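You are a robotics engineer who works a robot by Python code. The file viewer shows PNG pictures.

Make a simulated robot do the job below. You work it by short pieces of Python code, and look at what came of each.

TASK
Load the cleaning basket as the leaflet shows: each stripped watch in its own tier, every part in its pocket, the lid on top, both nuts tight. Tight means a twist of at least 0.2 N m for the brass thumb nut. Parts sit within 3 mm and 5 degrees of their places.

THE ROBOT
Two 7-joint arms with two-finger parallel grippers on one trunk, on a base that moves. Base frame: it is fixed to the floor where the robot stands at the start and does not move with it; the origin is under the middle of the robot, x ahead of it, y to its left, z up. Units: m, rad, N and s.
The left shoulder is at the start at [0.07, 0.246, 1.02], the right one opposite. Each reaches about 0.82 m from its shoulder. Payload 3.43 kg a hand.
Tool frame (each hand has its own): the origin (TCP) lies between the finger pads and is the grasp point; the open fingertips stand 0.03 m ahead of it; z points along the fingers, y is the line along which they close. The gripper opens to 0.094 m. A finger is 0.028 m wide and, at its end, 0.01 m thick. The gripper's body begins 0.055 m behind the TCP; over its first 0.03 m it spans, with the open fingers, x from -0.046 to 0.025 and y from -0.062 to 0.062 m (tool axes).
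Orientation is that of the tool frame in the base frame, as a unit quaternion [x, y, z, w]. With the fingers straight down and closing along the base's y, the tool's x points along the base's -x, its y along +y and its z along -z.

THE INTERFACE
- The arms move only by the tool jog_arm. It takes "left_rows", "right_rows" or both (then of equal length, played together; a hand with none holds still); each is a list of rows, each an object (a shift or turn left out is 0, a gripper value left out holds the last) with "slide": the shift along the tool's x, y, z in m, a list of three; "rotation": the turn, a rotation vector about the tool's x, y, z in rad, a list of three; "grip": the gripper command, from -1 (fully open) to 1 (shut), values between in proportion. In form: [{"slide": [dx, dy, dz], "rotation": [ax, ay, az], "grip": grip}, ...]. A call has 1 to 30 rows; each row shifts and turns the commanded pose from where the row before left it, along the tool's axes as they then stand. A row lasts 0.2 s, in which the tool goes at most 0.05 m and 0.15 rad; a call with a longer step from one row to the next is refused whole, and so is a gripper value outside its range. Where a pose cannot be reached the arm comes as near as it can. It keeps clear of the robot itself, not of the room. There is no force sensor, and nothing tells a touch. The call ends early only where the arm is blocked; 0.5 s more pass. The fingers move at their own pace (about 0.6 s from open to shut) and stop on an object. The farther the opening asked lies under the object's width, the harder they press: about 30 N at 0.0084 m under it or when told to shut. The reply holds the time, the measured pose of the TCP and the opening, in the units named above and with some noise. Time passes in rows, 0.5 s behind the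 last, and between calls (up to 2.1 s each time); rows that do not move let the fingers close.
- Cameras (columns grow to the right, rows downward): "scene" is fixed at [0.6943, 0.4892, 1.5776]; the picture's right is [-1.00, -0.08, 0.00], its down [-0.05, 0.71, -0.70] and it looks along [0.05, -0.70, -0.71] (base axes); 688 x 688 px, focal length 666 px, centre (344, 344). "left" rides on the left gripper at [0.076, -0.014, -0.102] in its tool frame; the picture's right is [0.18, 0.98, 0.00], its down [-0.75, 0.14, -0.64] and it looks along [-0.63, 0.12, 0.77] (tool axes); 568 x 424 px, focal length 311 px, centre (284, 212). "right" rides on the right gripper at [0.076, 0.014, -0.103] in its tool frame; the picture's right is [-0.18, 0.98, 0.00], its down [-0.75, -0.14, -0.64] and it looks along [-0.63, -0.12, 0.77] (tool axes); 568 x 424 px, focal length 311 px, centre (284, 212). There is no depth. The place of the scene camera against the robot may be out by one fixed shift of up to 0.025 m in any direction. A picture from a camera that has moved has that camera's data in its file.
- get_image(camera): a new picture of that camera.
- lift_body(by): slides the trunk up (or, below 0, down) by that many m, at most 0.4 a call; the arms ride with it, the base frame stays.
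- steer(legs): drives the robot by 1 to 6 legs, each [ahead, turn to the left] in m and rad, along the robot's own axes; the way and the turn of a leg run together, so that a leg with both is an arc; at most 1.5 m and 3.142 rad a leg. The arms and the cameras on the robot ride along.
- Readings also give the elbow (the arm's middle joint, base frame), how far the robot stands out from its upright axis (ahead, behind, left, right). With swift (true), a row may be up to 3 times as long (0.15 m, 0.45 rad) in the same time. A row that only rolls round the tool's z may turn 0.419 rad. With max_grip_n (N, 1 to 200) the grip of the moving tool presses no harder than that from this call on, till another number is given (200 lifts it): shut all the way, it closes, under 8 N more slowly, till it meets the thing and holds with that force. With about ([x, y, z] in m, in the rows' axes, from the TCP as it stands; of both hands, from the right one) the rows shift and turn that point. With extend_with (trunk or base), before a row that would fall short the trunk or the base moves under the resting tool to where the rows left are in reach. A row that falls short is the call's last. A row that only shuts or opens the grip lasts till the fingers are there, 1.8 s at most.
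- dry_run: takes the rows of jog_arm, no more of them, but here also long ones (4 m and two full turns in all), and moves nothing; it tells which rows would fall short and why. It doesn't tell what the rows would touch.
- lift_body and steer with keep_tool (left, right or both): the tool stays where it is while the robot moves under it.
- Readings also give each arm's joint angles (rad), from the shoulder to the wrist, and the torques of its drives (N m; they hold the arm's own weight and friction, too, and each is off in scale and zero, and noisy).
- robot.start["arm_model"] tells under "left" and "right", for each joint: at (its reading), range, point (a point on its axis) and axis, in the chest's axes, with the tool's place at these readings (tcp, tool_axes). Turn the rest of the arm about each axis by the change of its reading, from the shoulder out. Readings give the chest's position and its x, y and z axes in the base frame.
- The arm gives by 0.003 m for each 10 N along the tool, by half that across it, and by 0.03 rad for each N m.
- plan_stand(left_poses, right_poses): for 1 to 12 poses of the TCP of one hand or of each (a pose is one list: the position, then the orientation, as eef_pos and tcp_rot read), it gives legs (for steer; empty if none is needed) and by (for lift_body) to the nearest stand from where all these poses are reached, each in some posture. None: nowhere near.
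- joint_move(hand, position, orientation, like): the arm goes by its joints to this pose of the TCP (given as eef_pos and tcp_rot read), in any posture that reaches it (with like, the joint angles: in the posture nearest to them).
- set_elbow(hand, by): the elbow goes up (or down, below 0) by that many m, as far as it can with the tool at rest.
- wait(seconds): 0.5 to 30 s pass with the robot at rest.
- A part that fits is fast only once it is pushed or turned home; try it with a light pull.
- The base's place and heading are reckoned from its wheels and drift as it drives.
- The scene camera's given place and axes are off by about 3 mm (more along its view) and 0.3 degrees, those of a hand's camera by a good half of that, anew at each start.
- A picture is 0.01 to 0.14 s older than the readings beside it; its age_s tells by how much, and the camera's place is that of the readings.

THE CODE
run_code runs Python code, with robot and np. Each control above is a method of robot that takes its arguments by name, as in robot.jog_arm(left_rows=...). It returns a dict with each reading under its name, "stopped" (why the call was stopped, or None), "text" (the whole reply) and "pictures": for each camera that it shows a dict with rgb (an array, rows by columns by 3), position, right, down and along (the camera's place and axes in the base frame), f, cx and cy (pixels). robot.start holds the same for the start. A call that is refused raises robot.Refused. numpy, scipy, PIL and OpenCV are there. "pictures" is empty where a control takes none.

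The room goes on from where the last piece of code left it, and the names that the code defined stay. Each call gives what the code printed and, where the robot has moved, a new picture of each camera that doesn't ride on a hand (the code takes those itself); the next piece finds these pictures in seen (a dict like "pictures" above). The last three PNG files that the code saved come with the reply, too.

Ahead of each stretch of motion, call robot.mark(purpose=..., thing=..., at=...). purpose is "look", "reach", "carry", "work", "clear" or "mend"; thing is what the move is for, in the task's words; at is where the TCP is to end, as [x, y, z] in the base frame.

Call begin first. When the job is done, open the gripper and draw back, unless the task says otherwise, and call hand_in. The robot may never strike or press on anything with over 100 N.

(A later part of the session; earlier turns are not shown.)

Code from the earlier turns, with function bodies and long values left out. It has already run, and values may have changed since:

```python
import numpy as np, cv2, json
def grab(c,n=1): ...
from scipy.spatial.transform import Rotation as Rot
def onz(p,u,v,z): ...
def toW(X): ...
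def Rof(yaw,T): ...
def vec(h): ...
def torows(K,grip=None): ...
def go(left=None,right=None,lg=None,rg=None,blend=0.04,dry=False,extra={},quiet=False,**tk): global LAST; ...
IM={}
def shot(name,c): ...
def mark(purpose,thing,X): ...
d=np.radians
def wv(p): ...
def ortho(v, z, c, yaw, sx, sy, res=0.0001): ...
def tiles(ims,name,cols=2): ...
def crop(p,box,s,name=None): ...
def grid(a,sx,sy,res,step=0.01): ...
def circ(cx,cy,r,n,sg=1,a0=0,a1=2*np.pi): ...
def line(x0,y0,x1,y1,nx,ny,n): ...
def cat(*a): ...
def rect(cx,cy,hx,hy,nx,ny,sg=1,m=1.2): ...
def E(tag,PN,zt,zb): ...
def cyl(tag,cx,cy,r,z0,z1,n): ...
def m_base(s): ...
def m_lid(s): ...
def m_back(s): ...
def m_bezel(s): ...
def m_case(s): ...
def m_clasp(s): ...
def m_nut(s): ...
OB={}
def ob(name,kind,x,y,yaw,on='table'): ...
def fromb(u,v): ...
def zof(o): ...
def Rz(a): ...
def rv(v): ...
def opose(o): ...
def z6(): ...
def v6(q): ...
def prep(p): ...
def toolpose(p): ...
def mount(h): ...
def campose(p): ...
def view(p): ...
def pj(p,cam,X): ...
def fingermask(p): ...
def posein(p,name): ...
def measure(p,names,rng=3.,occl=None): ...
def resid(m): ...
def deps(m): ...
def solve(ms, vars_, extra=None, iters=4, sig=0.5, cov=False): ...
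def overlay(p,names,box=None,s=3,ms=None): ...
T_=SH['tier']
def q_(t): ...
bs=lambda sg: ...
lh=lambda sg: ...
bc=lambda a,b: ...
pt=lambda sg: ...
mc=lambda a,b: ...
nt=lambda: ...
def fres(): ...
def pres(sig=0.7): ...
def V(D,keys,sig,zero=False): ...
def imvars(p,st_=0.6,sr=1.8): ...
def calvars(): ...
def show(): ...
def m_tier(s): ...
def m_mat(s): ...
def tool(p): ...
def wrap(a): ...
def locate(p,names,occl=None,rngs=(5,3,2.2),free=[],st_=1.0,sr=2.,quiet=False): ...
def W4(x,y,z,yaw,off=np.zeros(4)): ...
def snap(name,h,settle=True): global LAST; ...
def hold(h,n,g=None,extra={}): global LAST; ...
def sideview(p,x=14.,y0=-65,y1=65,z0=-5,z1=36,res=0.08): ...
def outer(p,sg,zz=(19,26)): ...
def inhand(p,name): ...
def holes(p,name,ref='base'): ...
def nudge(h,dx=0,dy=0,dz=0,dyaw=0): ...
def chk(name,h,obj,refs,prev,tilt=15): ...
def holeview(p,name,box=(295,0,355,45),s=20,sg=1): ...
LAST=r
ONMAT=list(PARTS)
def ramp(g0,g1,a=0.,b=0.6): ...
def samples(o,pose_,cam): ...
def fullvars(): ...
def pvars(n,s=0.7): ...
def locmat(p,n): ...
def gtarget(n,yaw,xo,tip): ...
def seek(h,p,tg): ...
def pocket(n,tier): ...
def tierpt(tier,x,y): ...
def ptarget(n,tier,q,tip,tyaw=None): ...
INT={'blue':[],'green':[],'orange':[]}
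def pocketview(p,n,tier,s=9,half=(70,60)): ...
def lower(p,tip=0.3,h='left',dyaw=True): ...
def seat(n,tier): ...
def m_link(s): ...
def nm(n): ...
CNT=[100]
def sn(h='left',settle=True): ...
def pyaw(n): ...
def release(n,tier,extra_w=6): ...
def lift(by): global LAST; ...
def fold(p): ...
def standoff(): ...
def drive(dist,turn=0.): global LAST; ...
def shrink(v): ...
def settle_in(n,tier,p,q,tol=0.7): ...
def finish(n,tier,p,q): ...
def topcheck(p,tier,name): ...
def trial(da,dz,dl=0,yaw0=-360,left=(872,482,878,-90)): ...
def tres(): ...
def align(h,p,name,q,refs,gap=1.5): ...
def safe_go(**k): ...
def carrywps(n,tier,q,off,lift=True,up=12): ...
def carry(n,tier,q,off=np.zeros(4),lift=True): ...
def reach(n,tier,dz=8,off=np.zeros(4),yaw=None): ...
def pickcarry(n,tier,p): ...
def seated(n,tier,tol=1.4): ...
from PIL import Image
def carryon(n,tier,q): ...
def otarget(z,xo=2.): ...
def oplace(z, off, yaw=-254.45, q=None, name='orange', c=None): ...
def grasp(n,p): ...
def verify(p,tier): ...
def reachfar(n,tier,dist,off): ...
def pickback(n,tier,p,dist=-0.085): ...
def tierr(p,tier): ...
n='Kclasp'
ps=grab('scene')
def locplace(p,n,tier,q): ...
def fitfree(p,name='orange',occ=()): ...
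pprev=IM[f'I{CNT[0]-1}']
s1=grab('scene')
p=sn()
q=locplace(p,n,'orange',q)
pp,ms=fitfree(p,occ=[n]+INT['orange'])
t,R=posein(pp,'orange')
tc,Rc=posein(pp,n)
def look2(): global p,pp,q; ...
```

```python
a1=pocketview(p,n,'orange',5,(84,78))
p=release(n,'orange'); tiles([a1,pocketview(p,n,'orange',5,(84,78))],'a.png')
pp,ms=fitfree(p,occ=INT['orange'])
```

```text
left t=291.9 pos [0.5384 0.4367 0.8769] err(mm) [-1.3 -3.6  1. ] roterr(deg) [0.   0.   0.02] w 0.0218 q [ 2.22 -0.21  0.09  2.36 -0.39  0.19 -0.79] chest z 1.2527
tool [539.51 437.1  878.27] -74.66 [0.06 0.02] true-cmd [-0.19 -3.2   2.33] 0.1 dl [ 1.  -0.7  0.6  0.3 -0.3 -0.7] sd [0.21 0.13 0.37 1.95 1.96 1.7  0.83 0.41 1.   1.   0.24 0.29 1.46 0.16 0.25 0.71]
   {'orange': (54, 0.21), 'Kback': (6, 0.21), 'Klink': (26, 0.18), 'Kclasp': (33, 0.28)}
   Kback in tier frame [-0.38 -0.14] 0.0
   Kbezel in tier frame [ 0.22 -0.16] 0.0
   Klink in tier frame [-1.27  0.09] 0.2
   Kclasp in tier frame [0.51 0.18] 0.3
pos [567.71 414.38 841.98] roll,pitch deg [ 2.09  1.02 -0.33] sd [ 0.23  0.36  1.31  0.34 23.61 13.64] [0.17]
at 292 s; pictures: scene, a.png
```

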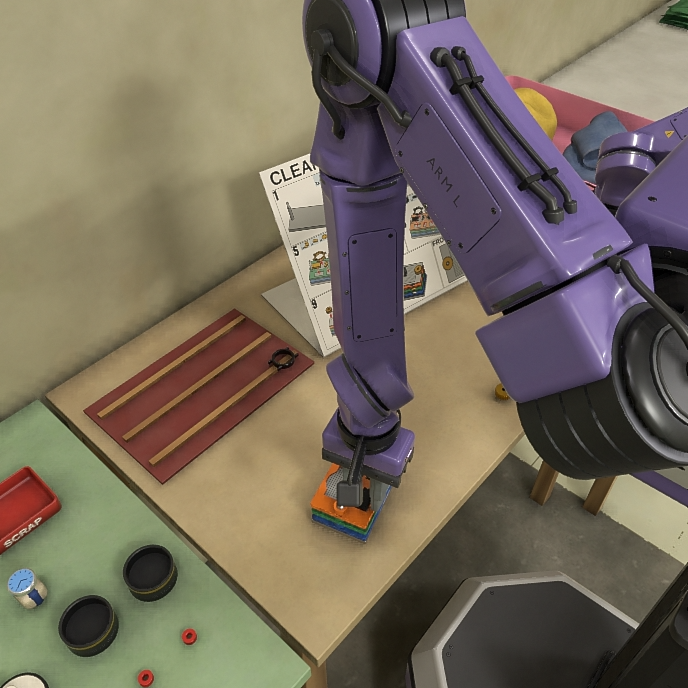

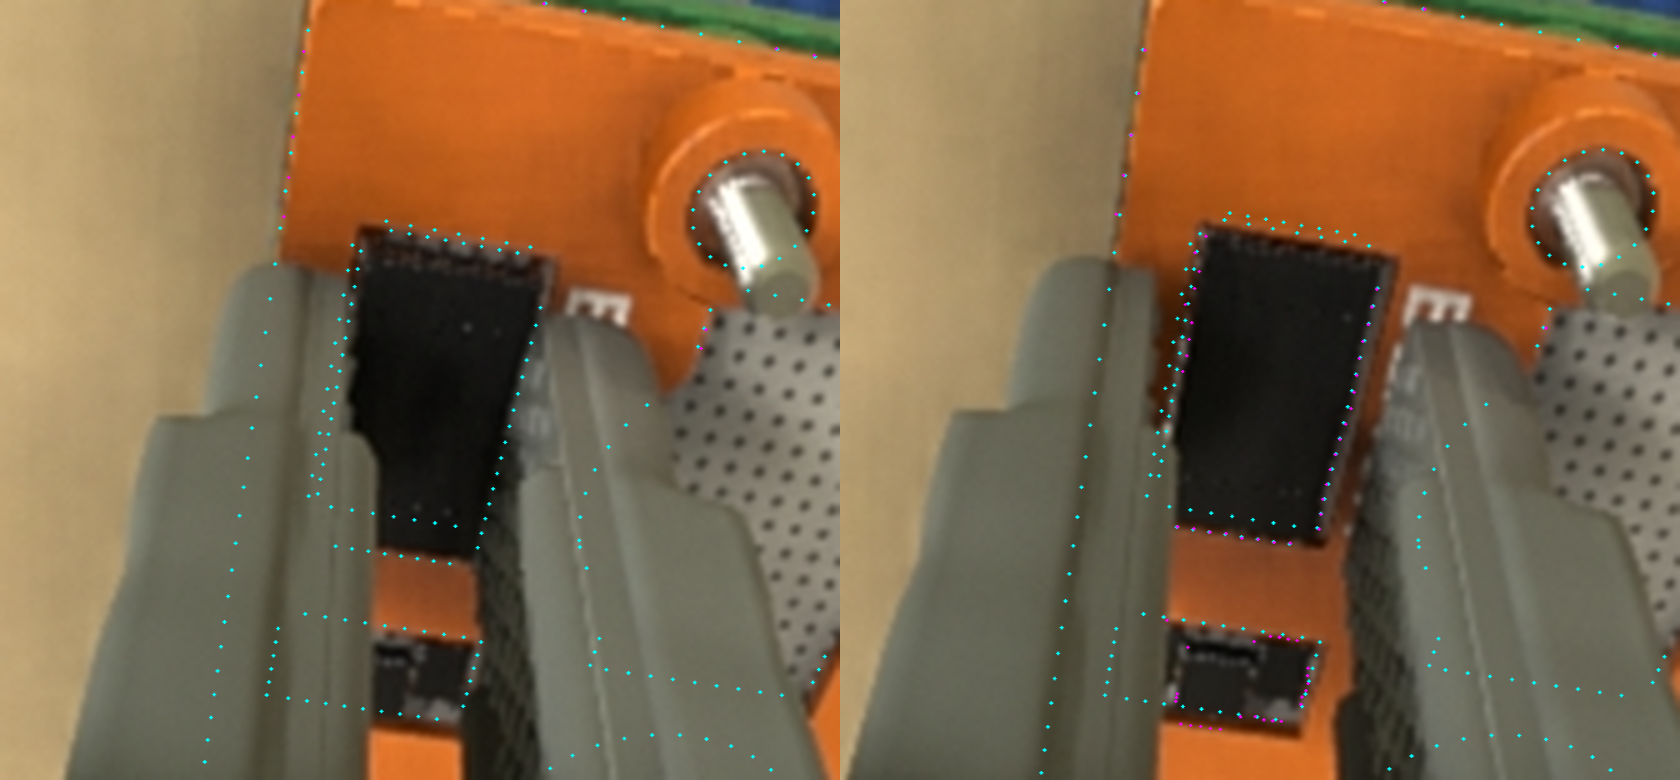

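```python
n='Kcase'
p=reach(n,'orange',off=np.array([-.002,-.0035,.003,0]))
Image.fromarray(overlay(p,['mat']+ONMAT,None,2,p['ms'])).save('a.png')
ps=grab('scene'); crop(ps,(300,415,415,555),7,'b.png'); print(toW(LAST['left_elbow']))
```

```text
13 rows
left t=294.9 pos [0.8055 0.3143 0.8556] err(mm) [-2.  -1.2  2.8] roterr(deg) [0.15 0.05 0.27] w 0.0477 q [ 1.77 -0.13  0.33  1.13 -0.25 -0.82 -0.8 ] chest z 1.2527
tool [805.28 313.96 855.09] -90.43 [-0.08  0.08] true-cmd [-2.16 -1.56  2.31] 0.41 dl [ 0.1 -1.9 -0.2 -0.5 -0.  -0.9] sd [0.1  0.29 0.2  1.69 1.36 1.33 0.13 0.25 0.49]
   {'mat': (130, 0.14), 'Kcase': (92, 0.43)}
   Kcase 805.45 312.25 87.8
[0.5965 0.4278 1.2848]
at 295 s; pictures: scene, a.png, b.png
```

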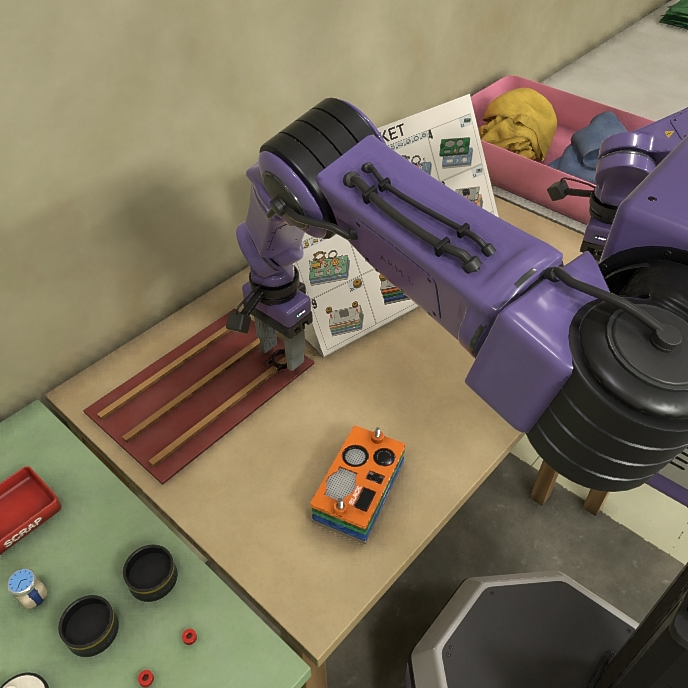

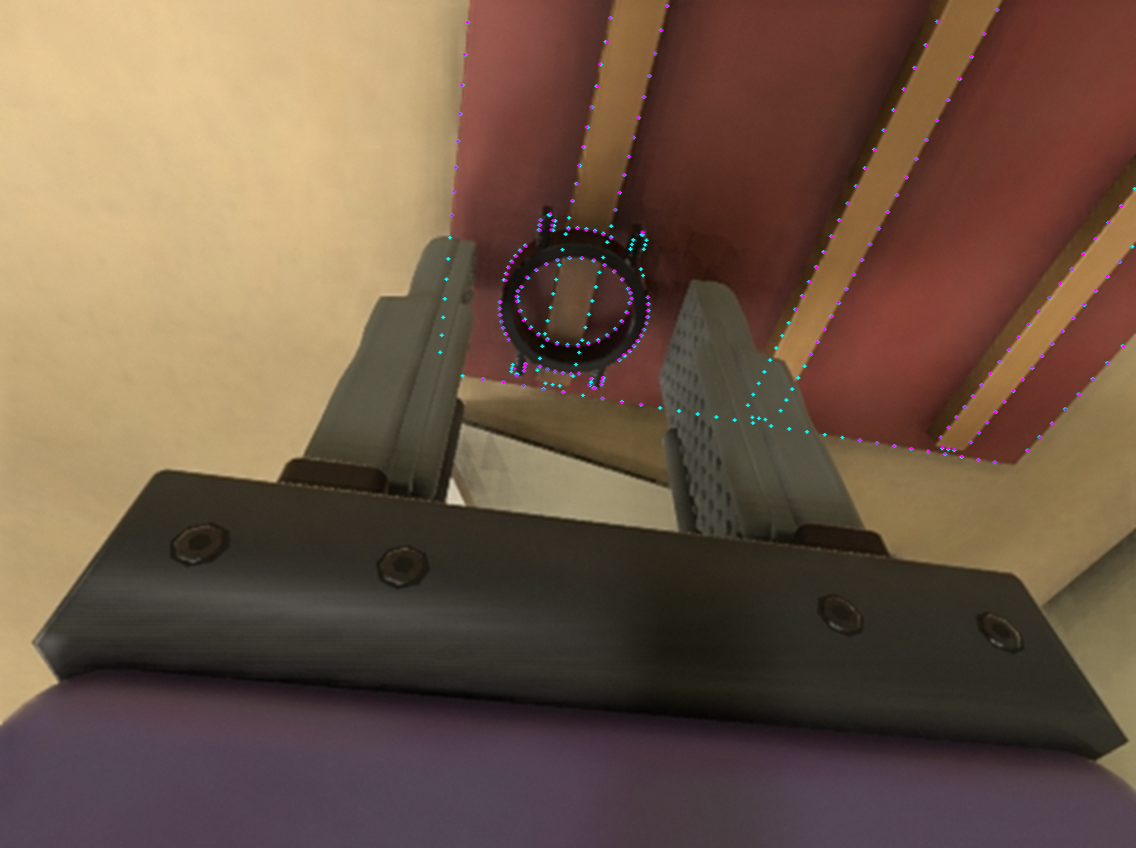

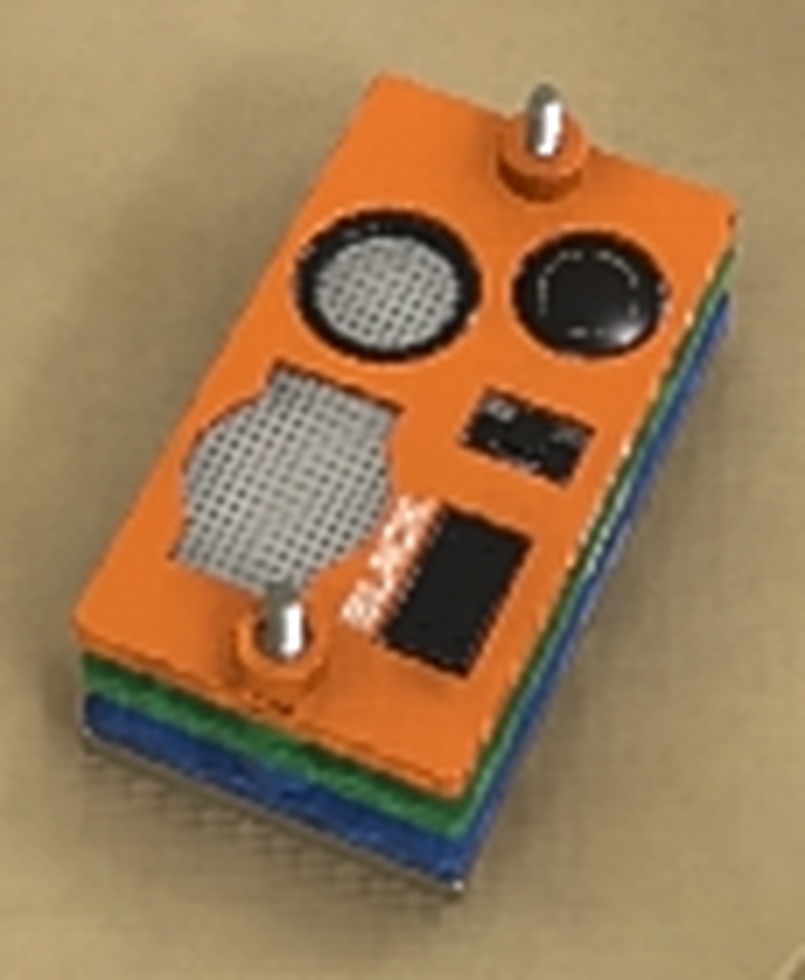

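```python
OB[n]['yaw']=88.4
OFFB=np.array([-.0008,-.0028,.0022,.001])
p,q=pickcarry(n,'orange',p)
```

```text
3 rows
left t=296.3 pos [0.8073 0.3098 0.8484] err(mm) [-0.4 -4.1  2.9] roterr(deg) [ 0.  0. -0.] w 0.0477 q [ 1.74 -0.14  0.33  1.1  -0.26 -0.83 -0.82] chest z 1.2527
left t=297.2 pos [0.8074 0.3095 0.8483] err(mm) [-0.2 -4.3  2.8] roterr(deg) [ 0.16  0.05 -0.  ] w 0.0353 q [ 1.74 -0.14  0.33  1.09 -0.26 -0.83 -0.82] chest z 1.2527
tool [806.47 310.65 847.86] -91.96 [-0.04  0.12] true-cmd [-1.14 -3.16  2.38] 0.05 dl [-0.3 -1.  -0.6 -0.1 -0.1 -0.4] sd [0.09 0.3  0.19 1.73 1.37 1.38 0.14 0.27 0.52]
   {'mat': (124, 0.13), 'Kcase': (74, 0.45)}
   Kcase 806.44 312.1 87.9
   inhand {'x': 1.37, 'y': -0.05, 'z': 35.08, 'yaw': -0.12, 'rx': 0.0, 'ry': 0.0}
13 rows
left t=300.2 pos [0.5776 0.4404 0.8832] err(mm) [-0.5 -2.7  0.4] roterr(deg) [ 0.22 -0.08 -0.2 ] w 0.0357 q [ 2.24 -0.13  0.08  2.26 -0.42  0.04 -0.75] chest z 1.2527
tool [578.23 440.43 883.88] -74.74 [0.07 0.25] true-cmd [ 0.15 -2.69  1.04] -0.1 dl [ 0.6 -1.3 -0.2 -0.1 -0.1 -1.1] sd [0.12 0.11 0.24 1.94 1.98 1.34 0.11 0.09 0.32]
   {'orange': (68, 0.13), 'Kcase': (81, 0.45)}
   inhand {'x': 1.47, 'y': -0.21, 'z': 35.08, 'yaw': 0.36} part-pocket [0.77 0.3  2.67] yaw 0.32 tips over tier 7.74
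at 301 s; pictures: scene, b.png
```

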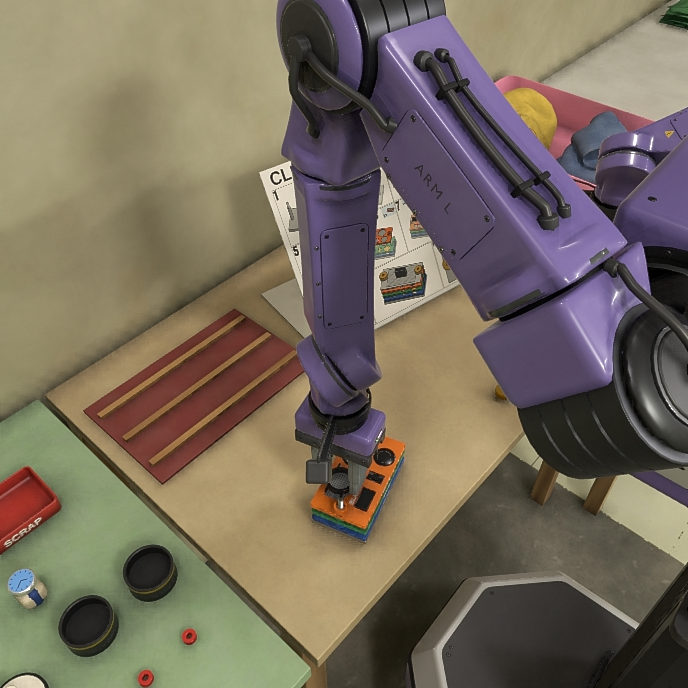

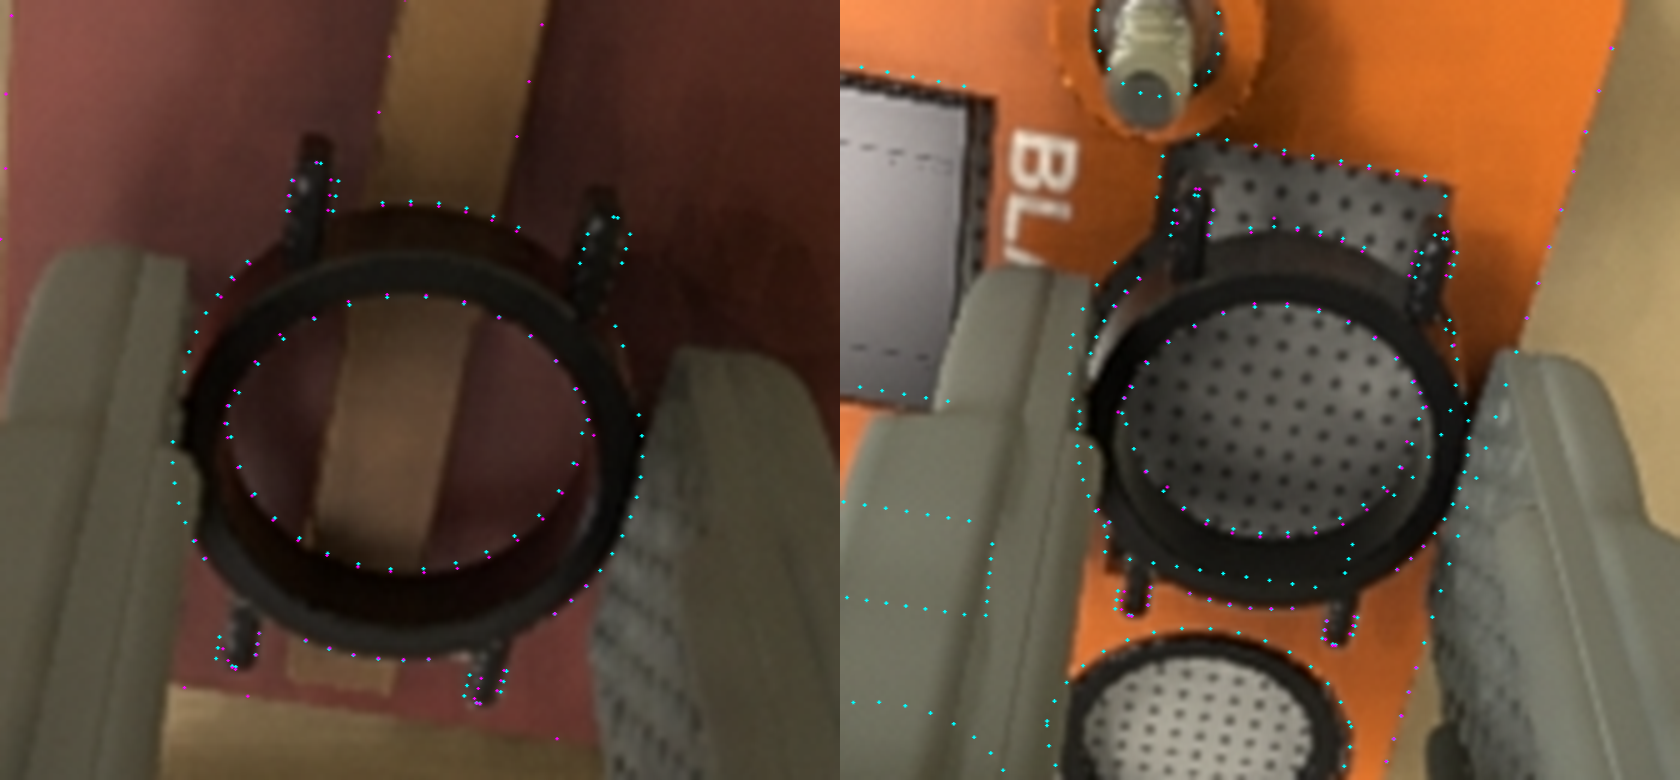

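```python
go(left=[nudge('left',-1.0,-0.2,-0.9,-0.25),nudge('left',-1.0,-0.2,-2.0,-0.25)],acc=0.04,blend=0.001)
p=sn(); q=locplace(p,n,'orange',q); a1=pocketview(p,n,'orange',5,(84,78)); print(tierr(p,'orange'))
if np.abs(tierr(p,'orange')).max()<0.7:
    p=release(n,'orange'); tiles([a1,pocketview(p,n,'orange',5,(84,78))],'a.png')
else: Image.fromarray(a1).save('a.png'); print('held')
```

```text
3 rows
left t=301.5 pos [0.577  0.4383 0.8834] err(mm) [-0.  -4.6  2.6] roterr(deg) [ 0.22 -0.08  0.05] w 0.0357 q [ 2.24 -0.13  0.08  2.26 -0.42  0.04 -0.75] chest z 1.2527
tool [577.04 439.03 883.43] -74.72 [0.06 0.21] true-cmd [-0.04 -3.88  2.59] 0.17 dl [ 0.6 -0.7  0.4 -0.1 -0.1 -1.3] sd [0.12 0.11 0.25 1.94 1.98 1.36 0.11 0.08 0.27]
   {'orange': (65, 0.18), 'Kcase': (82, 0.4)}
   inhand {'x': 1.49, 'y': -0.3, 'z': 35.08, 'yaw': 0.63} part-pocket [-0.51 -1.12  2.22] yaw 0.61 tips over tier 7.29
[-0.9431  0.791 ]
held
at 302 s; pictures: scene, a.png
```

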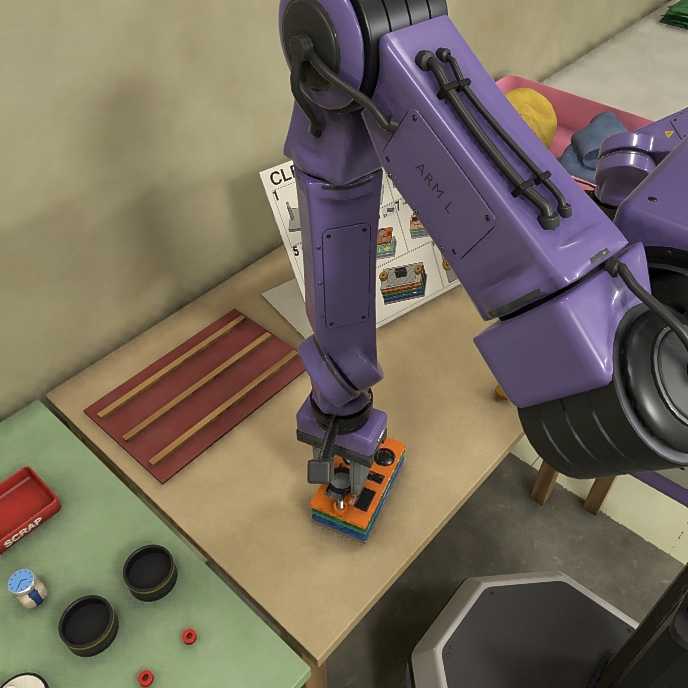

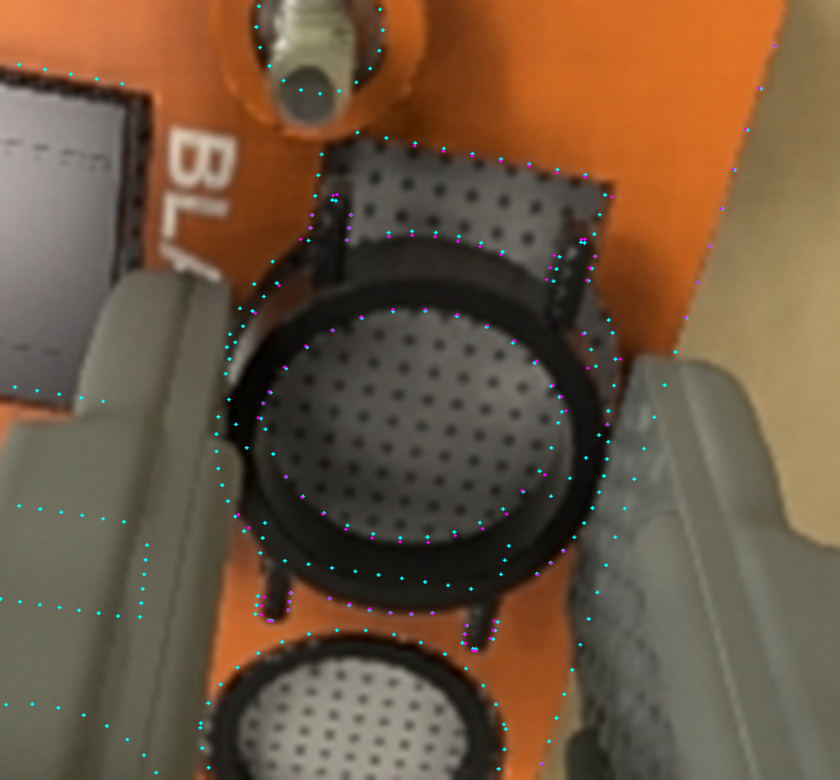

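```python
go(left=[nudge('left',0.4,0.7,-1.5,-0.3)],acc=0.04)
p=sn(); q=locplace(p,n,'orange',q); a1=pocketview(p,n,'orange',5,(84,78)); print(tierr(p,'orange'))
if np.abs(tierr(p,'orange')).max()<0.7:
    p=release(n,'orange'); tiles([a1,pocketview(p,n,'orange',5,(84,78))],'a.png')
else: Image.fromarray(a1).save('a.png'); print('held')
```

```text
2 rows
left t=302.7 pos [0.5763 0.4395 0.8825] err(mm) [-1.2 -4.1  3.2] roterr(deg) [ 0.15  0.07 -0.13] w 0.0357 q [ 2.23 -0.13  0.08  2.26 -0.43  0.04 -0.76] chest z 1.2527
tool [577.28 440.34 882.34] -75.21 [0.05 0.24] true-cmd [-0.2  -3.28  3.  ] -0.02 dl [ 0.8  0.1 -0.2  0.  -0.1 -1.9] sd [0.12 0.11 0.25 1.95 1.98 1.38 0.1  0.09 0.31]
   {'orange': (63, 0.19), 'Kcase': (81, 0.5)}
   inhand {'x': 1.48, 'y': -0.27, 'z': 35.08, 'yaw': 0.73} part-pocket [-0.24  0.21  1.14] yaw 0.22 tips over tier 6.2
[0.2628 0.1754]
left t=303.7 pos [0.5764 0.4393 0.8824] err(mm) [-1.1 -4.3  3.1] roterr(deg) [ 0.22 -0.08 -0.13] w 0.0424 q [ 2.23 -0.13  0.08  2.26 -0.43  0.04 -0.76] chest z 1.2527
tool [577.38 440.15 882.25] -75.21 [0.03 0.29] true-cmd [-0.1  -3.47  2.92] -0.03 dl [ 0.7  0.1 -0.2  0.8  0.2 -1.9] sd [0.11 0.1  0.21 1.88 1.94 1.38 0.31 0.63 0.17 0.22 1.   1.   2.   0.15 0.15 0.8  0.11 0.14 0.42]
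   {'orange': (56, 0.14), 'Kback': (7, 0.4), 'Kbezel': (68, 0.67), 'Kclasp': (24, 0.26), 'Kcase': (92, 0.47)}
   Kback in tier frame [-0.45 -0.42] 0.0
   Kbezel in tier frame [-0.63 -0.07] 0.0
   Klink in tier frame [-1.27  0.09] 0.2
   Kclasp in tier frame [-0.54 -0.01] -1.0
   Kcase in tier frame [0.3  0.01] -0.8
at 304 s; pictures: scene, a.png
```

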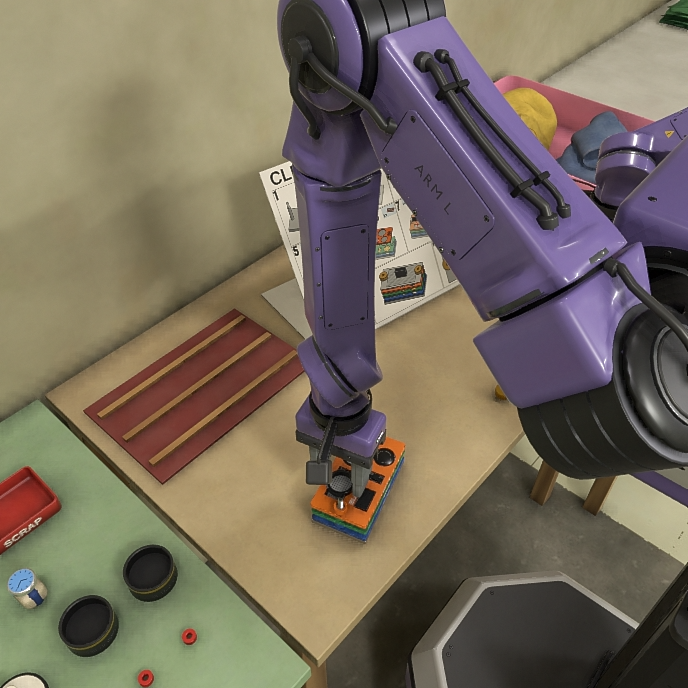

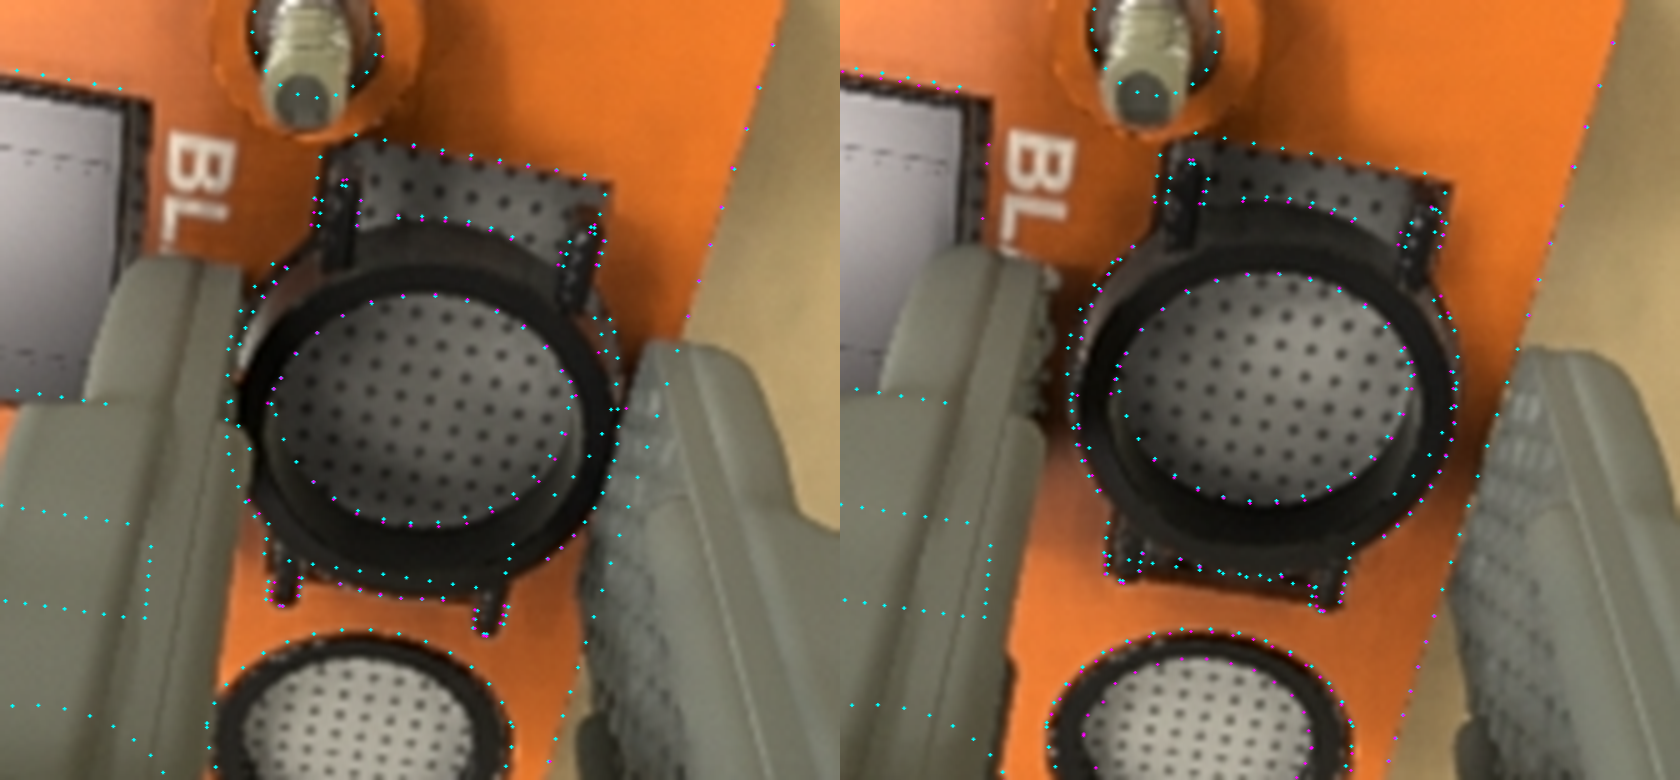

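```python
print([k for k in IM][:60])
pr_=grab('right'); Image.fromarray(pr_['rgb']).resize((1136,848),Image.BICUBIC).save('a.png')
crop(IM['S216'],(255,85,520,365),4,'b.png')
ps=shot('S304','scene'); prep(ps)
```

```text
['S0', 'L0', 'R0', 'L1', 'R1', 'L2', 'R2', 'L3', 'R3', 'L4', 'L4_0', 'L4_1', 'L4_2', 'L5', 'L6', 'L7', 'L8', 'L9', 'L10', 'L11', 'L12', 'L13', 'P1', 'P2', 'P3', 'P4', 'P5', 'P6', 'P7', 'P8', 'I101', 'I102', 'I103', 'I104', 'I105', 'I106', 'I107', 'I108', 'I109', 'I110', 'I111', 'I112', 'I113', 'I114', 'I115', 'I116', 'I117', 'I118', 'I119', 'I120', 'I121', 'I122', 'I123', 'I124', 'I125', 'I126', 'I127', 'I128', 'R4', 'I129']
at 304 s; pictures: a.png, b.png
```

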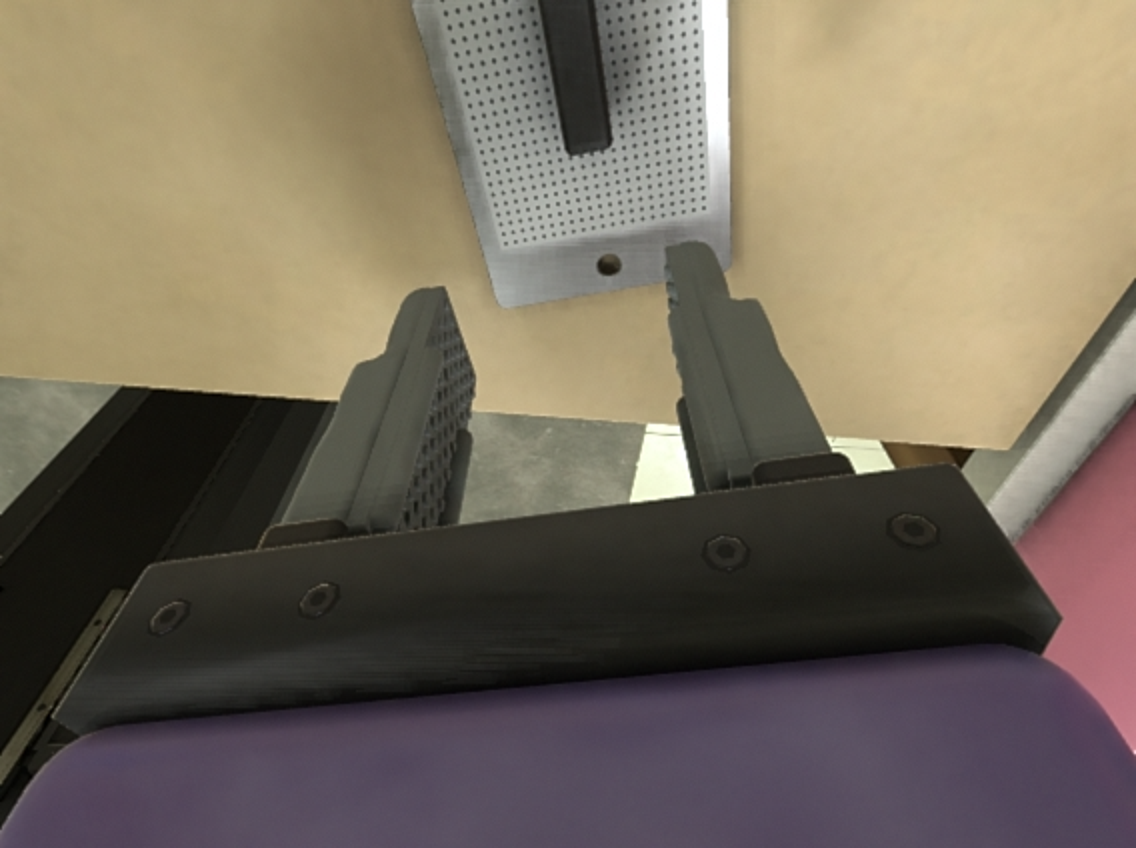

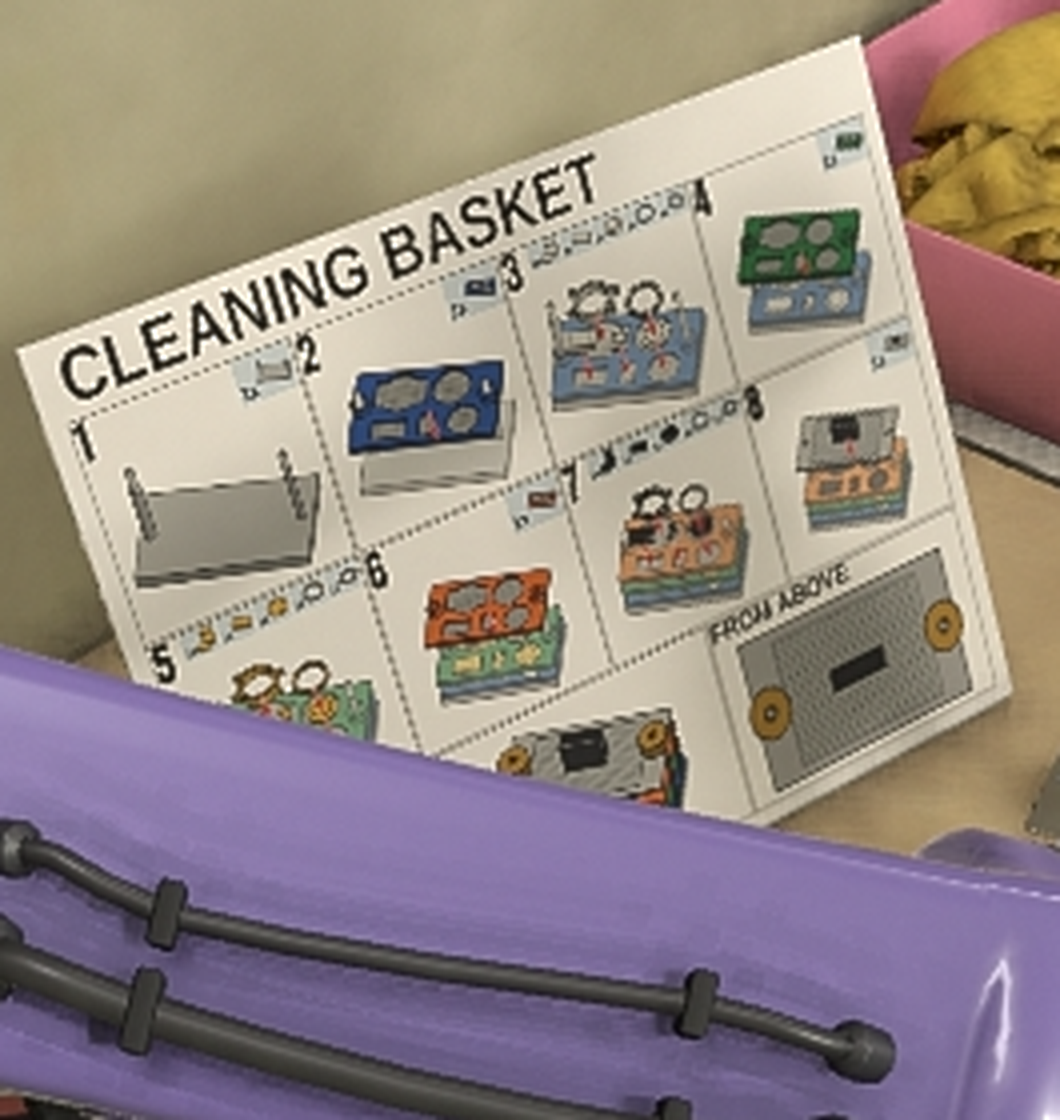

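```python
def chain(h,wps,step=0.12):
    V_=[vec(h)]
    for w in wps:
        w=np.array(w,float); w=np.r_[w,V_[-1][len(w):]]; a=V_[-1]
        k=int(np.ceil(max(np.linalg.norm((w-a)[:3])/0.4,(abs(w[3]-a[3])+np.linalg.norm((w-a)[4:]))/1.5,1e-6)))
        V_+=[a+(w-a)*(i+1)/k for i in range(k)]
    rows=torows(np.array(V_)); r=robot.dry_run(**{h+'_rows':rows}); print(len(rows),r['text']); return r
bx=np.array([np.cos(d(105.55)),np.sin(d(105.55)),0]); by=np.array([-bx[1],bx[0],0])
def BP(x,y,z): b=OB['base']; return np.array([b['x'],b['y'],0])+bx*x+by*y+[0,0,z]
def WP(P,yaw,T=(0,0,0),off=np.zeros(4)): return np.r_[W4(P[0],P[1],P[2],yaw,off),T]
tiltR=-by*d(52); tiltL=by*d(52)
print(Rof(d(-74.45),tiltR).round(2)); print(Rof(d(105.55),tiltL).round(2))
c=vec('left')
chain('left',[[c[0],c[1],.908],W4(508,143,900,30),W4(508,143,835,30),W4(508,143,915,30),W4(740,540,915,110),WP(BP(59,0,915),125),WP(BP(59,0,893),125),WP(BP(59,0,890),-190)])
chain('right',[W4(564,-126,875,-166.2),W4(564,-126,838,-166.2),W4(564,-126,882,-166.2),W4(612,0,886,-150),W4(590,250,916,-100),WP(BP(0,0,916),-74.45),WP(BP(0,0,893),-74.45),WP(BP(-60,0,840),-74.45,tiltR)])
v=view(ps)
for nm_,u in dict(cap1=(190,636),cap2=(146,678),dish1=(150,570),dish2=(88,625),watch=(25,590),corner=(312,672),edge=(40,402)).items(): print(nm_,onz(v,*u,0.81).round(3) if True else 0)
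```

```text
[[-0.17  0.96 -0.21]
 [ 0.59  0.27  0.76]
 [ 0.79  0.   -0.62]]
[[ 0.17 -0.96  0.21]
 [-0.59 -0.27 -0.76]
 [ 0.79 -0.   -0.62]]
13 every row is in reach
8 right hand would fall short: row 6, 7, 8 (row 6: the arm would meet the other arm; short by 0.109 m and 0.297 rad; another posture of the arm reaches the last pose; with extend_with the robot looks for a place from which the rows are in reach)
cap1 [935.282 570.624   0.81 ]
cap2 [939.643 694.221   0.81 ]
dish1 [1135.87   528.658    0.81 ]
dish2 [1138.31   708.602    0.81 ]
watch [1328.351  757.936    0.81 ]
corner [665.576 446.572   0.81 ]
edge [1829.679  403.721    0.81 ]
at 304 s; pictures: scene
```

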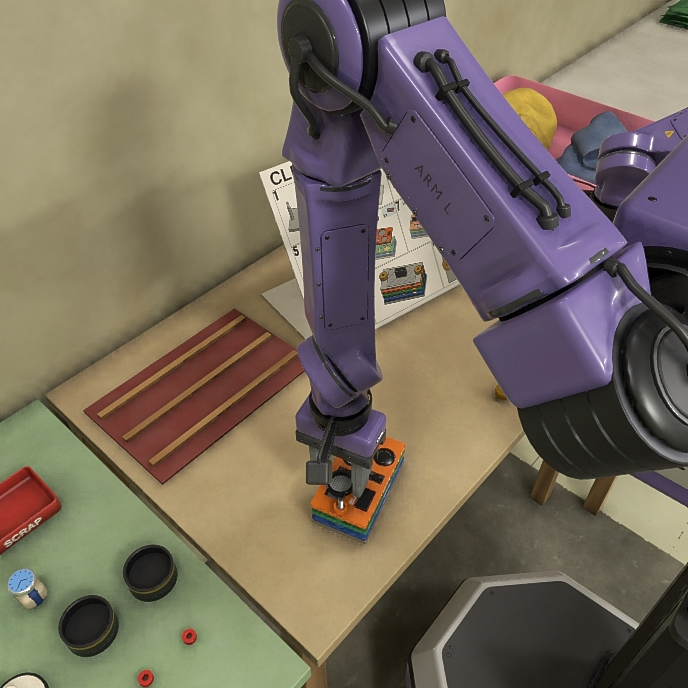

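```python
for nm_,u in dict(cap1=(190,636),cap2=(146,678),dish1=(150,570),dish2=(88,625),watch=(25,590),corner=(312,672),edge=(40,402),bcorner=(320,662)).items(): print(nm_,onz(v,*u,805).round(0))
def chain2(seq):
    cur={h:vec(h) for h in('left','right')}; K={h:[cur[h]] for h in cur}; lab=[]
    for j,(h,w) in enumerate(seq):
        w=np.array(w,float); w=np.r_[w,cur[h][len(w):]]; a=cur[h]
        k=int(np.ceil(max(np.linalg.norm((w-a)[:3])/0.6,(abs(w[3]-a[3])+np.linalg.norm((w-a)[4:]))/2.9,1e-6)))
        for i in range(k):
            cur[h]=a+(w-a)*(i+1)/k; lab.append(j)
            for g in cur: K[g].append(cur[g])
    r=robot.dry_run(**{h+'_rows':torows(np.array(K[h])) for h in K}); print(len(lab),lab,r['text']); return r
c=vec('left')
seq=[('left',W4(740,540,915,110)),('right',W4(564,-126,882,-166.2)),('right',W4(612,0,886,-150)),('right',W4(590,250,916,-100)),('right',WP(BP(0,0,916),-74.45)),('right',WP(BP(0,0,893),-74.45)),('right',WP(BP(-60,0,840),-74.45,tiltR)),
 ('left',WP(BP(59,0,915),125)),('left',WP(BP(59,0,893),125)),('left',WP(BP(59,0,890),-190))]
r=chain2(seq)
```

```text
cap1 [594. 686. 805.]
cap2 [596. 746. 805.]
dish1 [692. 665. 805.]
dish2 [694. 753. 805.]
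watch [787. 777. 805.]
corner [462. 625. 805.]
edge [1032.  604.  805.]
bcorner [462. 611. 805.]
12 [0, 0, 1, 2, 3, 4, 5, 6, 7, 8, 9, 9] every row is in reach
at 304 s; pictures: scene
```

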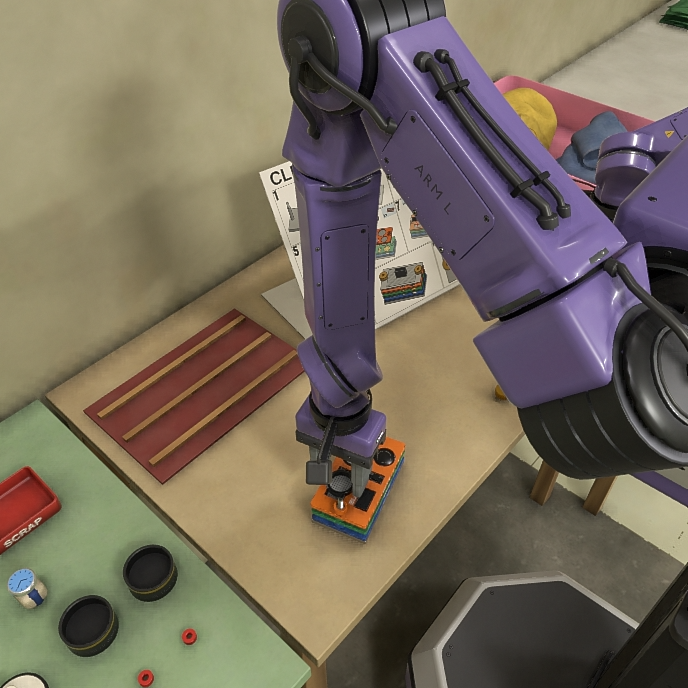

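```python
for yl in (105.55,-254.45):
    seq=[('left',WP(BP(59,0,915),-74 if yl>0 else -190)),('left',WP(BP(60,0,880),yl,tiltL*0.6)),('left',WP(BP(60,0,840),yl,tiltL)),('right',W4(513,77,882,-60)),('right',W4(513,77,835,-60)),('right',W4(540,150,900,-30)),('right',WP(BP(-59,0,915),30)),('right',WP(BP(-59,0,893),30)),('right',WP(BP(-59,0,890),-270))]
    try: r=chain2(seq)
    except Exception as e: print(e)
```

```text
11 [0, 1, 1, 2, 3, 4, 5, 6, 7, 8, 8] every row is in reach
10 [0, 1, 2, 3, 4, 5, 6, 7, 8, 8] left hand would fall short: row 2, 3, 4, 5, 6, 7, 8, 9, 10 (row 2: joint 7 at its end (1 is at the shoulder); short by 0.017 m and 0.593 rad; another posture of the arm reaches the last pose; with extend_with the robot looks for a place from which the rows are in reach)
at 304 s; pictures: scene
```

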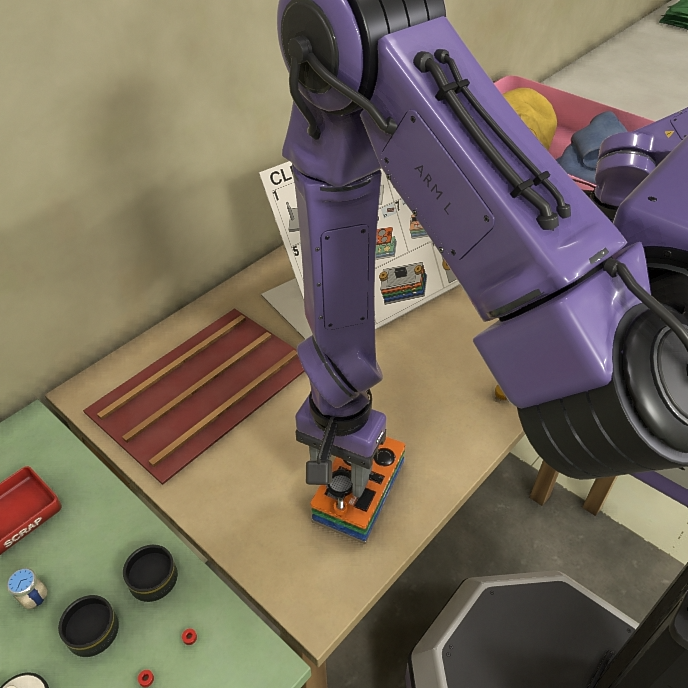

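```python
c=vec('left'); off=np.array([-.001,-.003,.0025,0]); o=OB['nut1']
mark('reach','brass thumb nut',np.array([o['x'],o['y'],835])/1000)
safe_go(left=[[c[0],c[1],0.912],W4(545,280,912,-25,off),W4(o['x'],o['y'],880,20,off),W4(o['x'],o['y'],843,20,off)],blend=[0.012,0.06,0.03],vend=0.12)
p=sn()
locate(p,['nut1','nut2'],free=V(OB['nut1'],'xy',3)+V(OB['nut2'],'xy',3),st_=0.7,rngs=(8,5,3)); print(OB['nut1'],OB['nut2'])
Image.fromarray(overlay(p,['nut1','nut2'],None,2,p['ms'])).save('a.png'); crop(p,(235,100,345,210),9,'b.png')
ps=grab('scene'); crop(ps,(300,415,415,555),7,'c.png')
```

```text
19 rows
left t=310.0 pos [0.5098 0.1427 0.8438] err(mm) [ 0.6 -3.5  3.3] roterr(deg) [0.2  0.11 0.04] w 0.0424 q [ 1.61 -0.23  0.89  1.75  1.19  1.04 -1.07] chest z 1.2549
tool [509.87 143.82 842.56] 20.1 [-0.1   0.22] true-cmd [ 0.64 -2.36  2.06] 0.1 dl [-0.1  0.  -1.7  0.4  0.3 -0. ] sd [0.67 0.66 0.46 1.97 1.99 2.   0.71 0.69 0.72 0.68]
   {'nut1': (51, 0.47), 'nut2': (50, 0.7)}
{'kind': 'nut', 'x': 509.5712295548332, 'y': 142.86329795729023, 'yaw': 0.0, 'on': 'table'} {'kind': 'nut', 'x': 514.0935311492499, 'y': 76.99902170986809, 'yaw': 0.0, 'on': 'table'}
at 310 s; pictures: scene, a.png, b.png, c.png
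```

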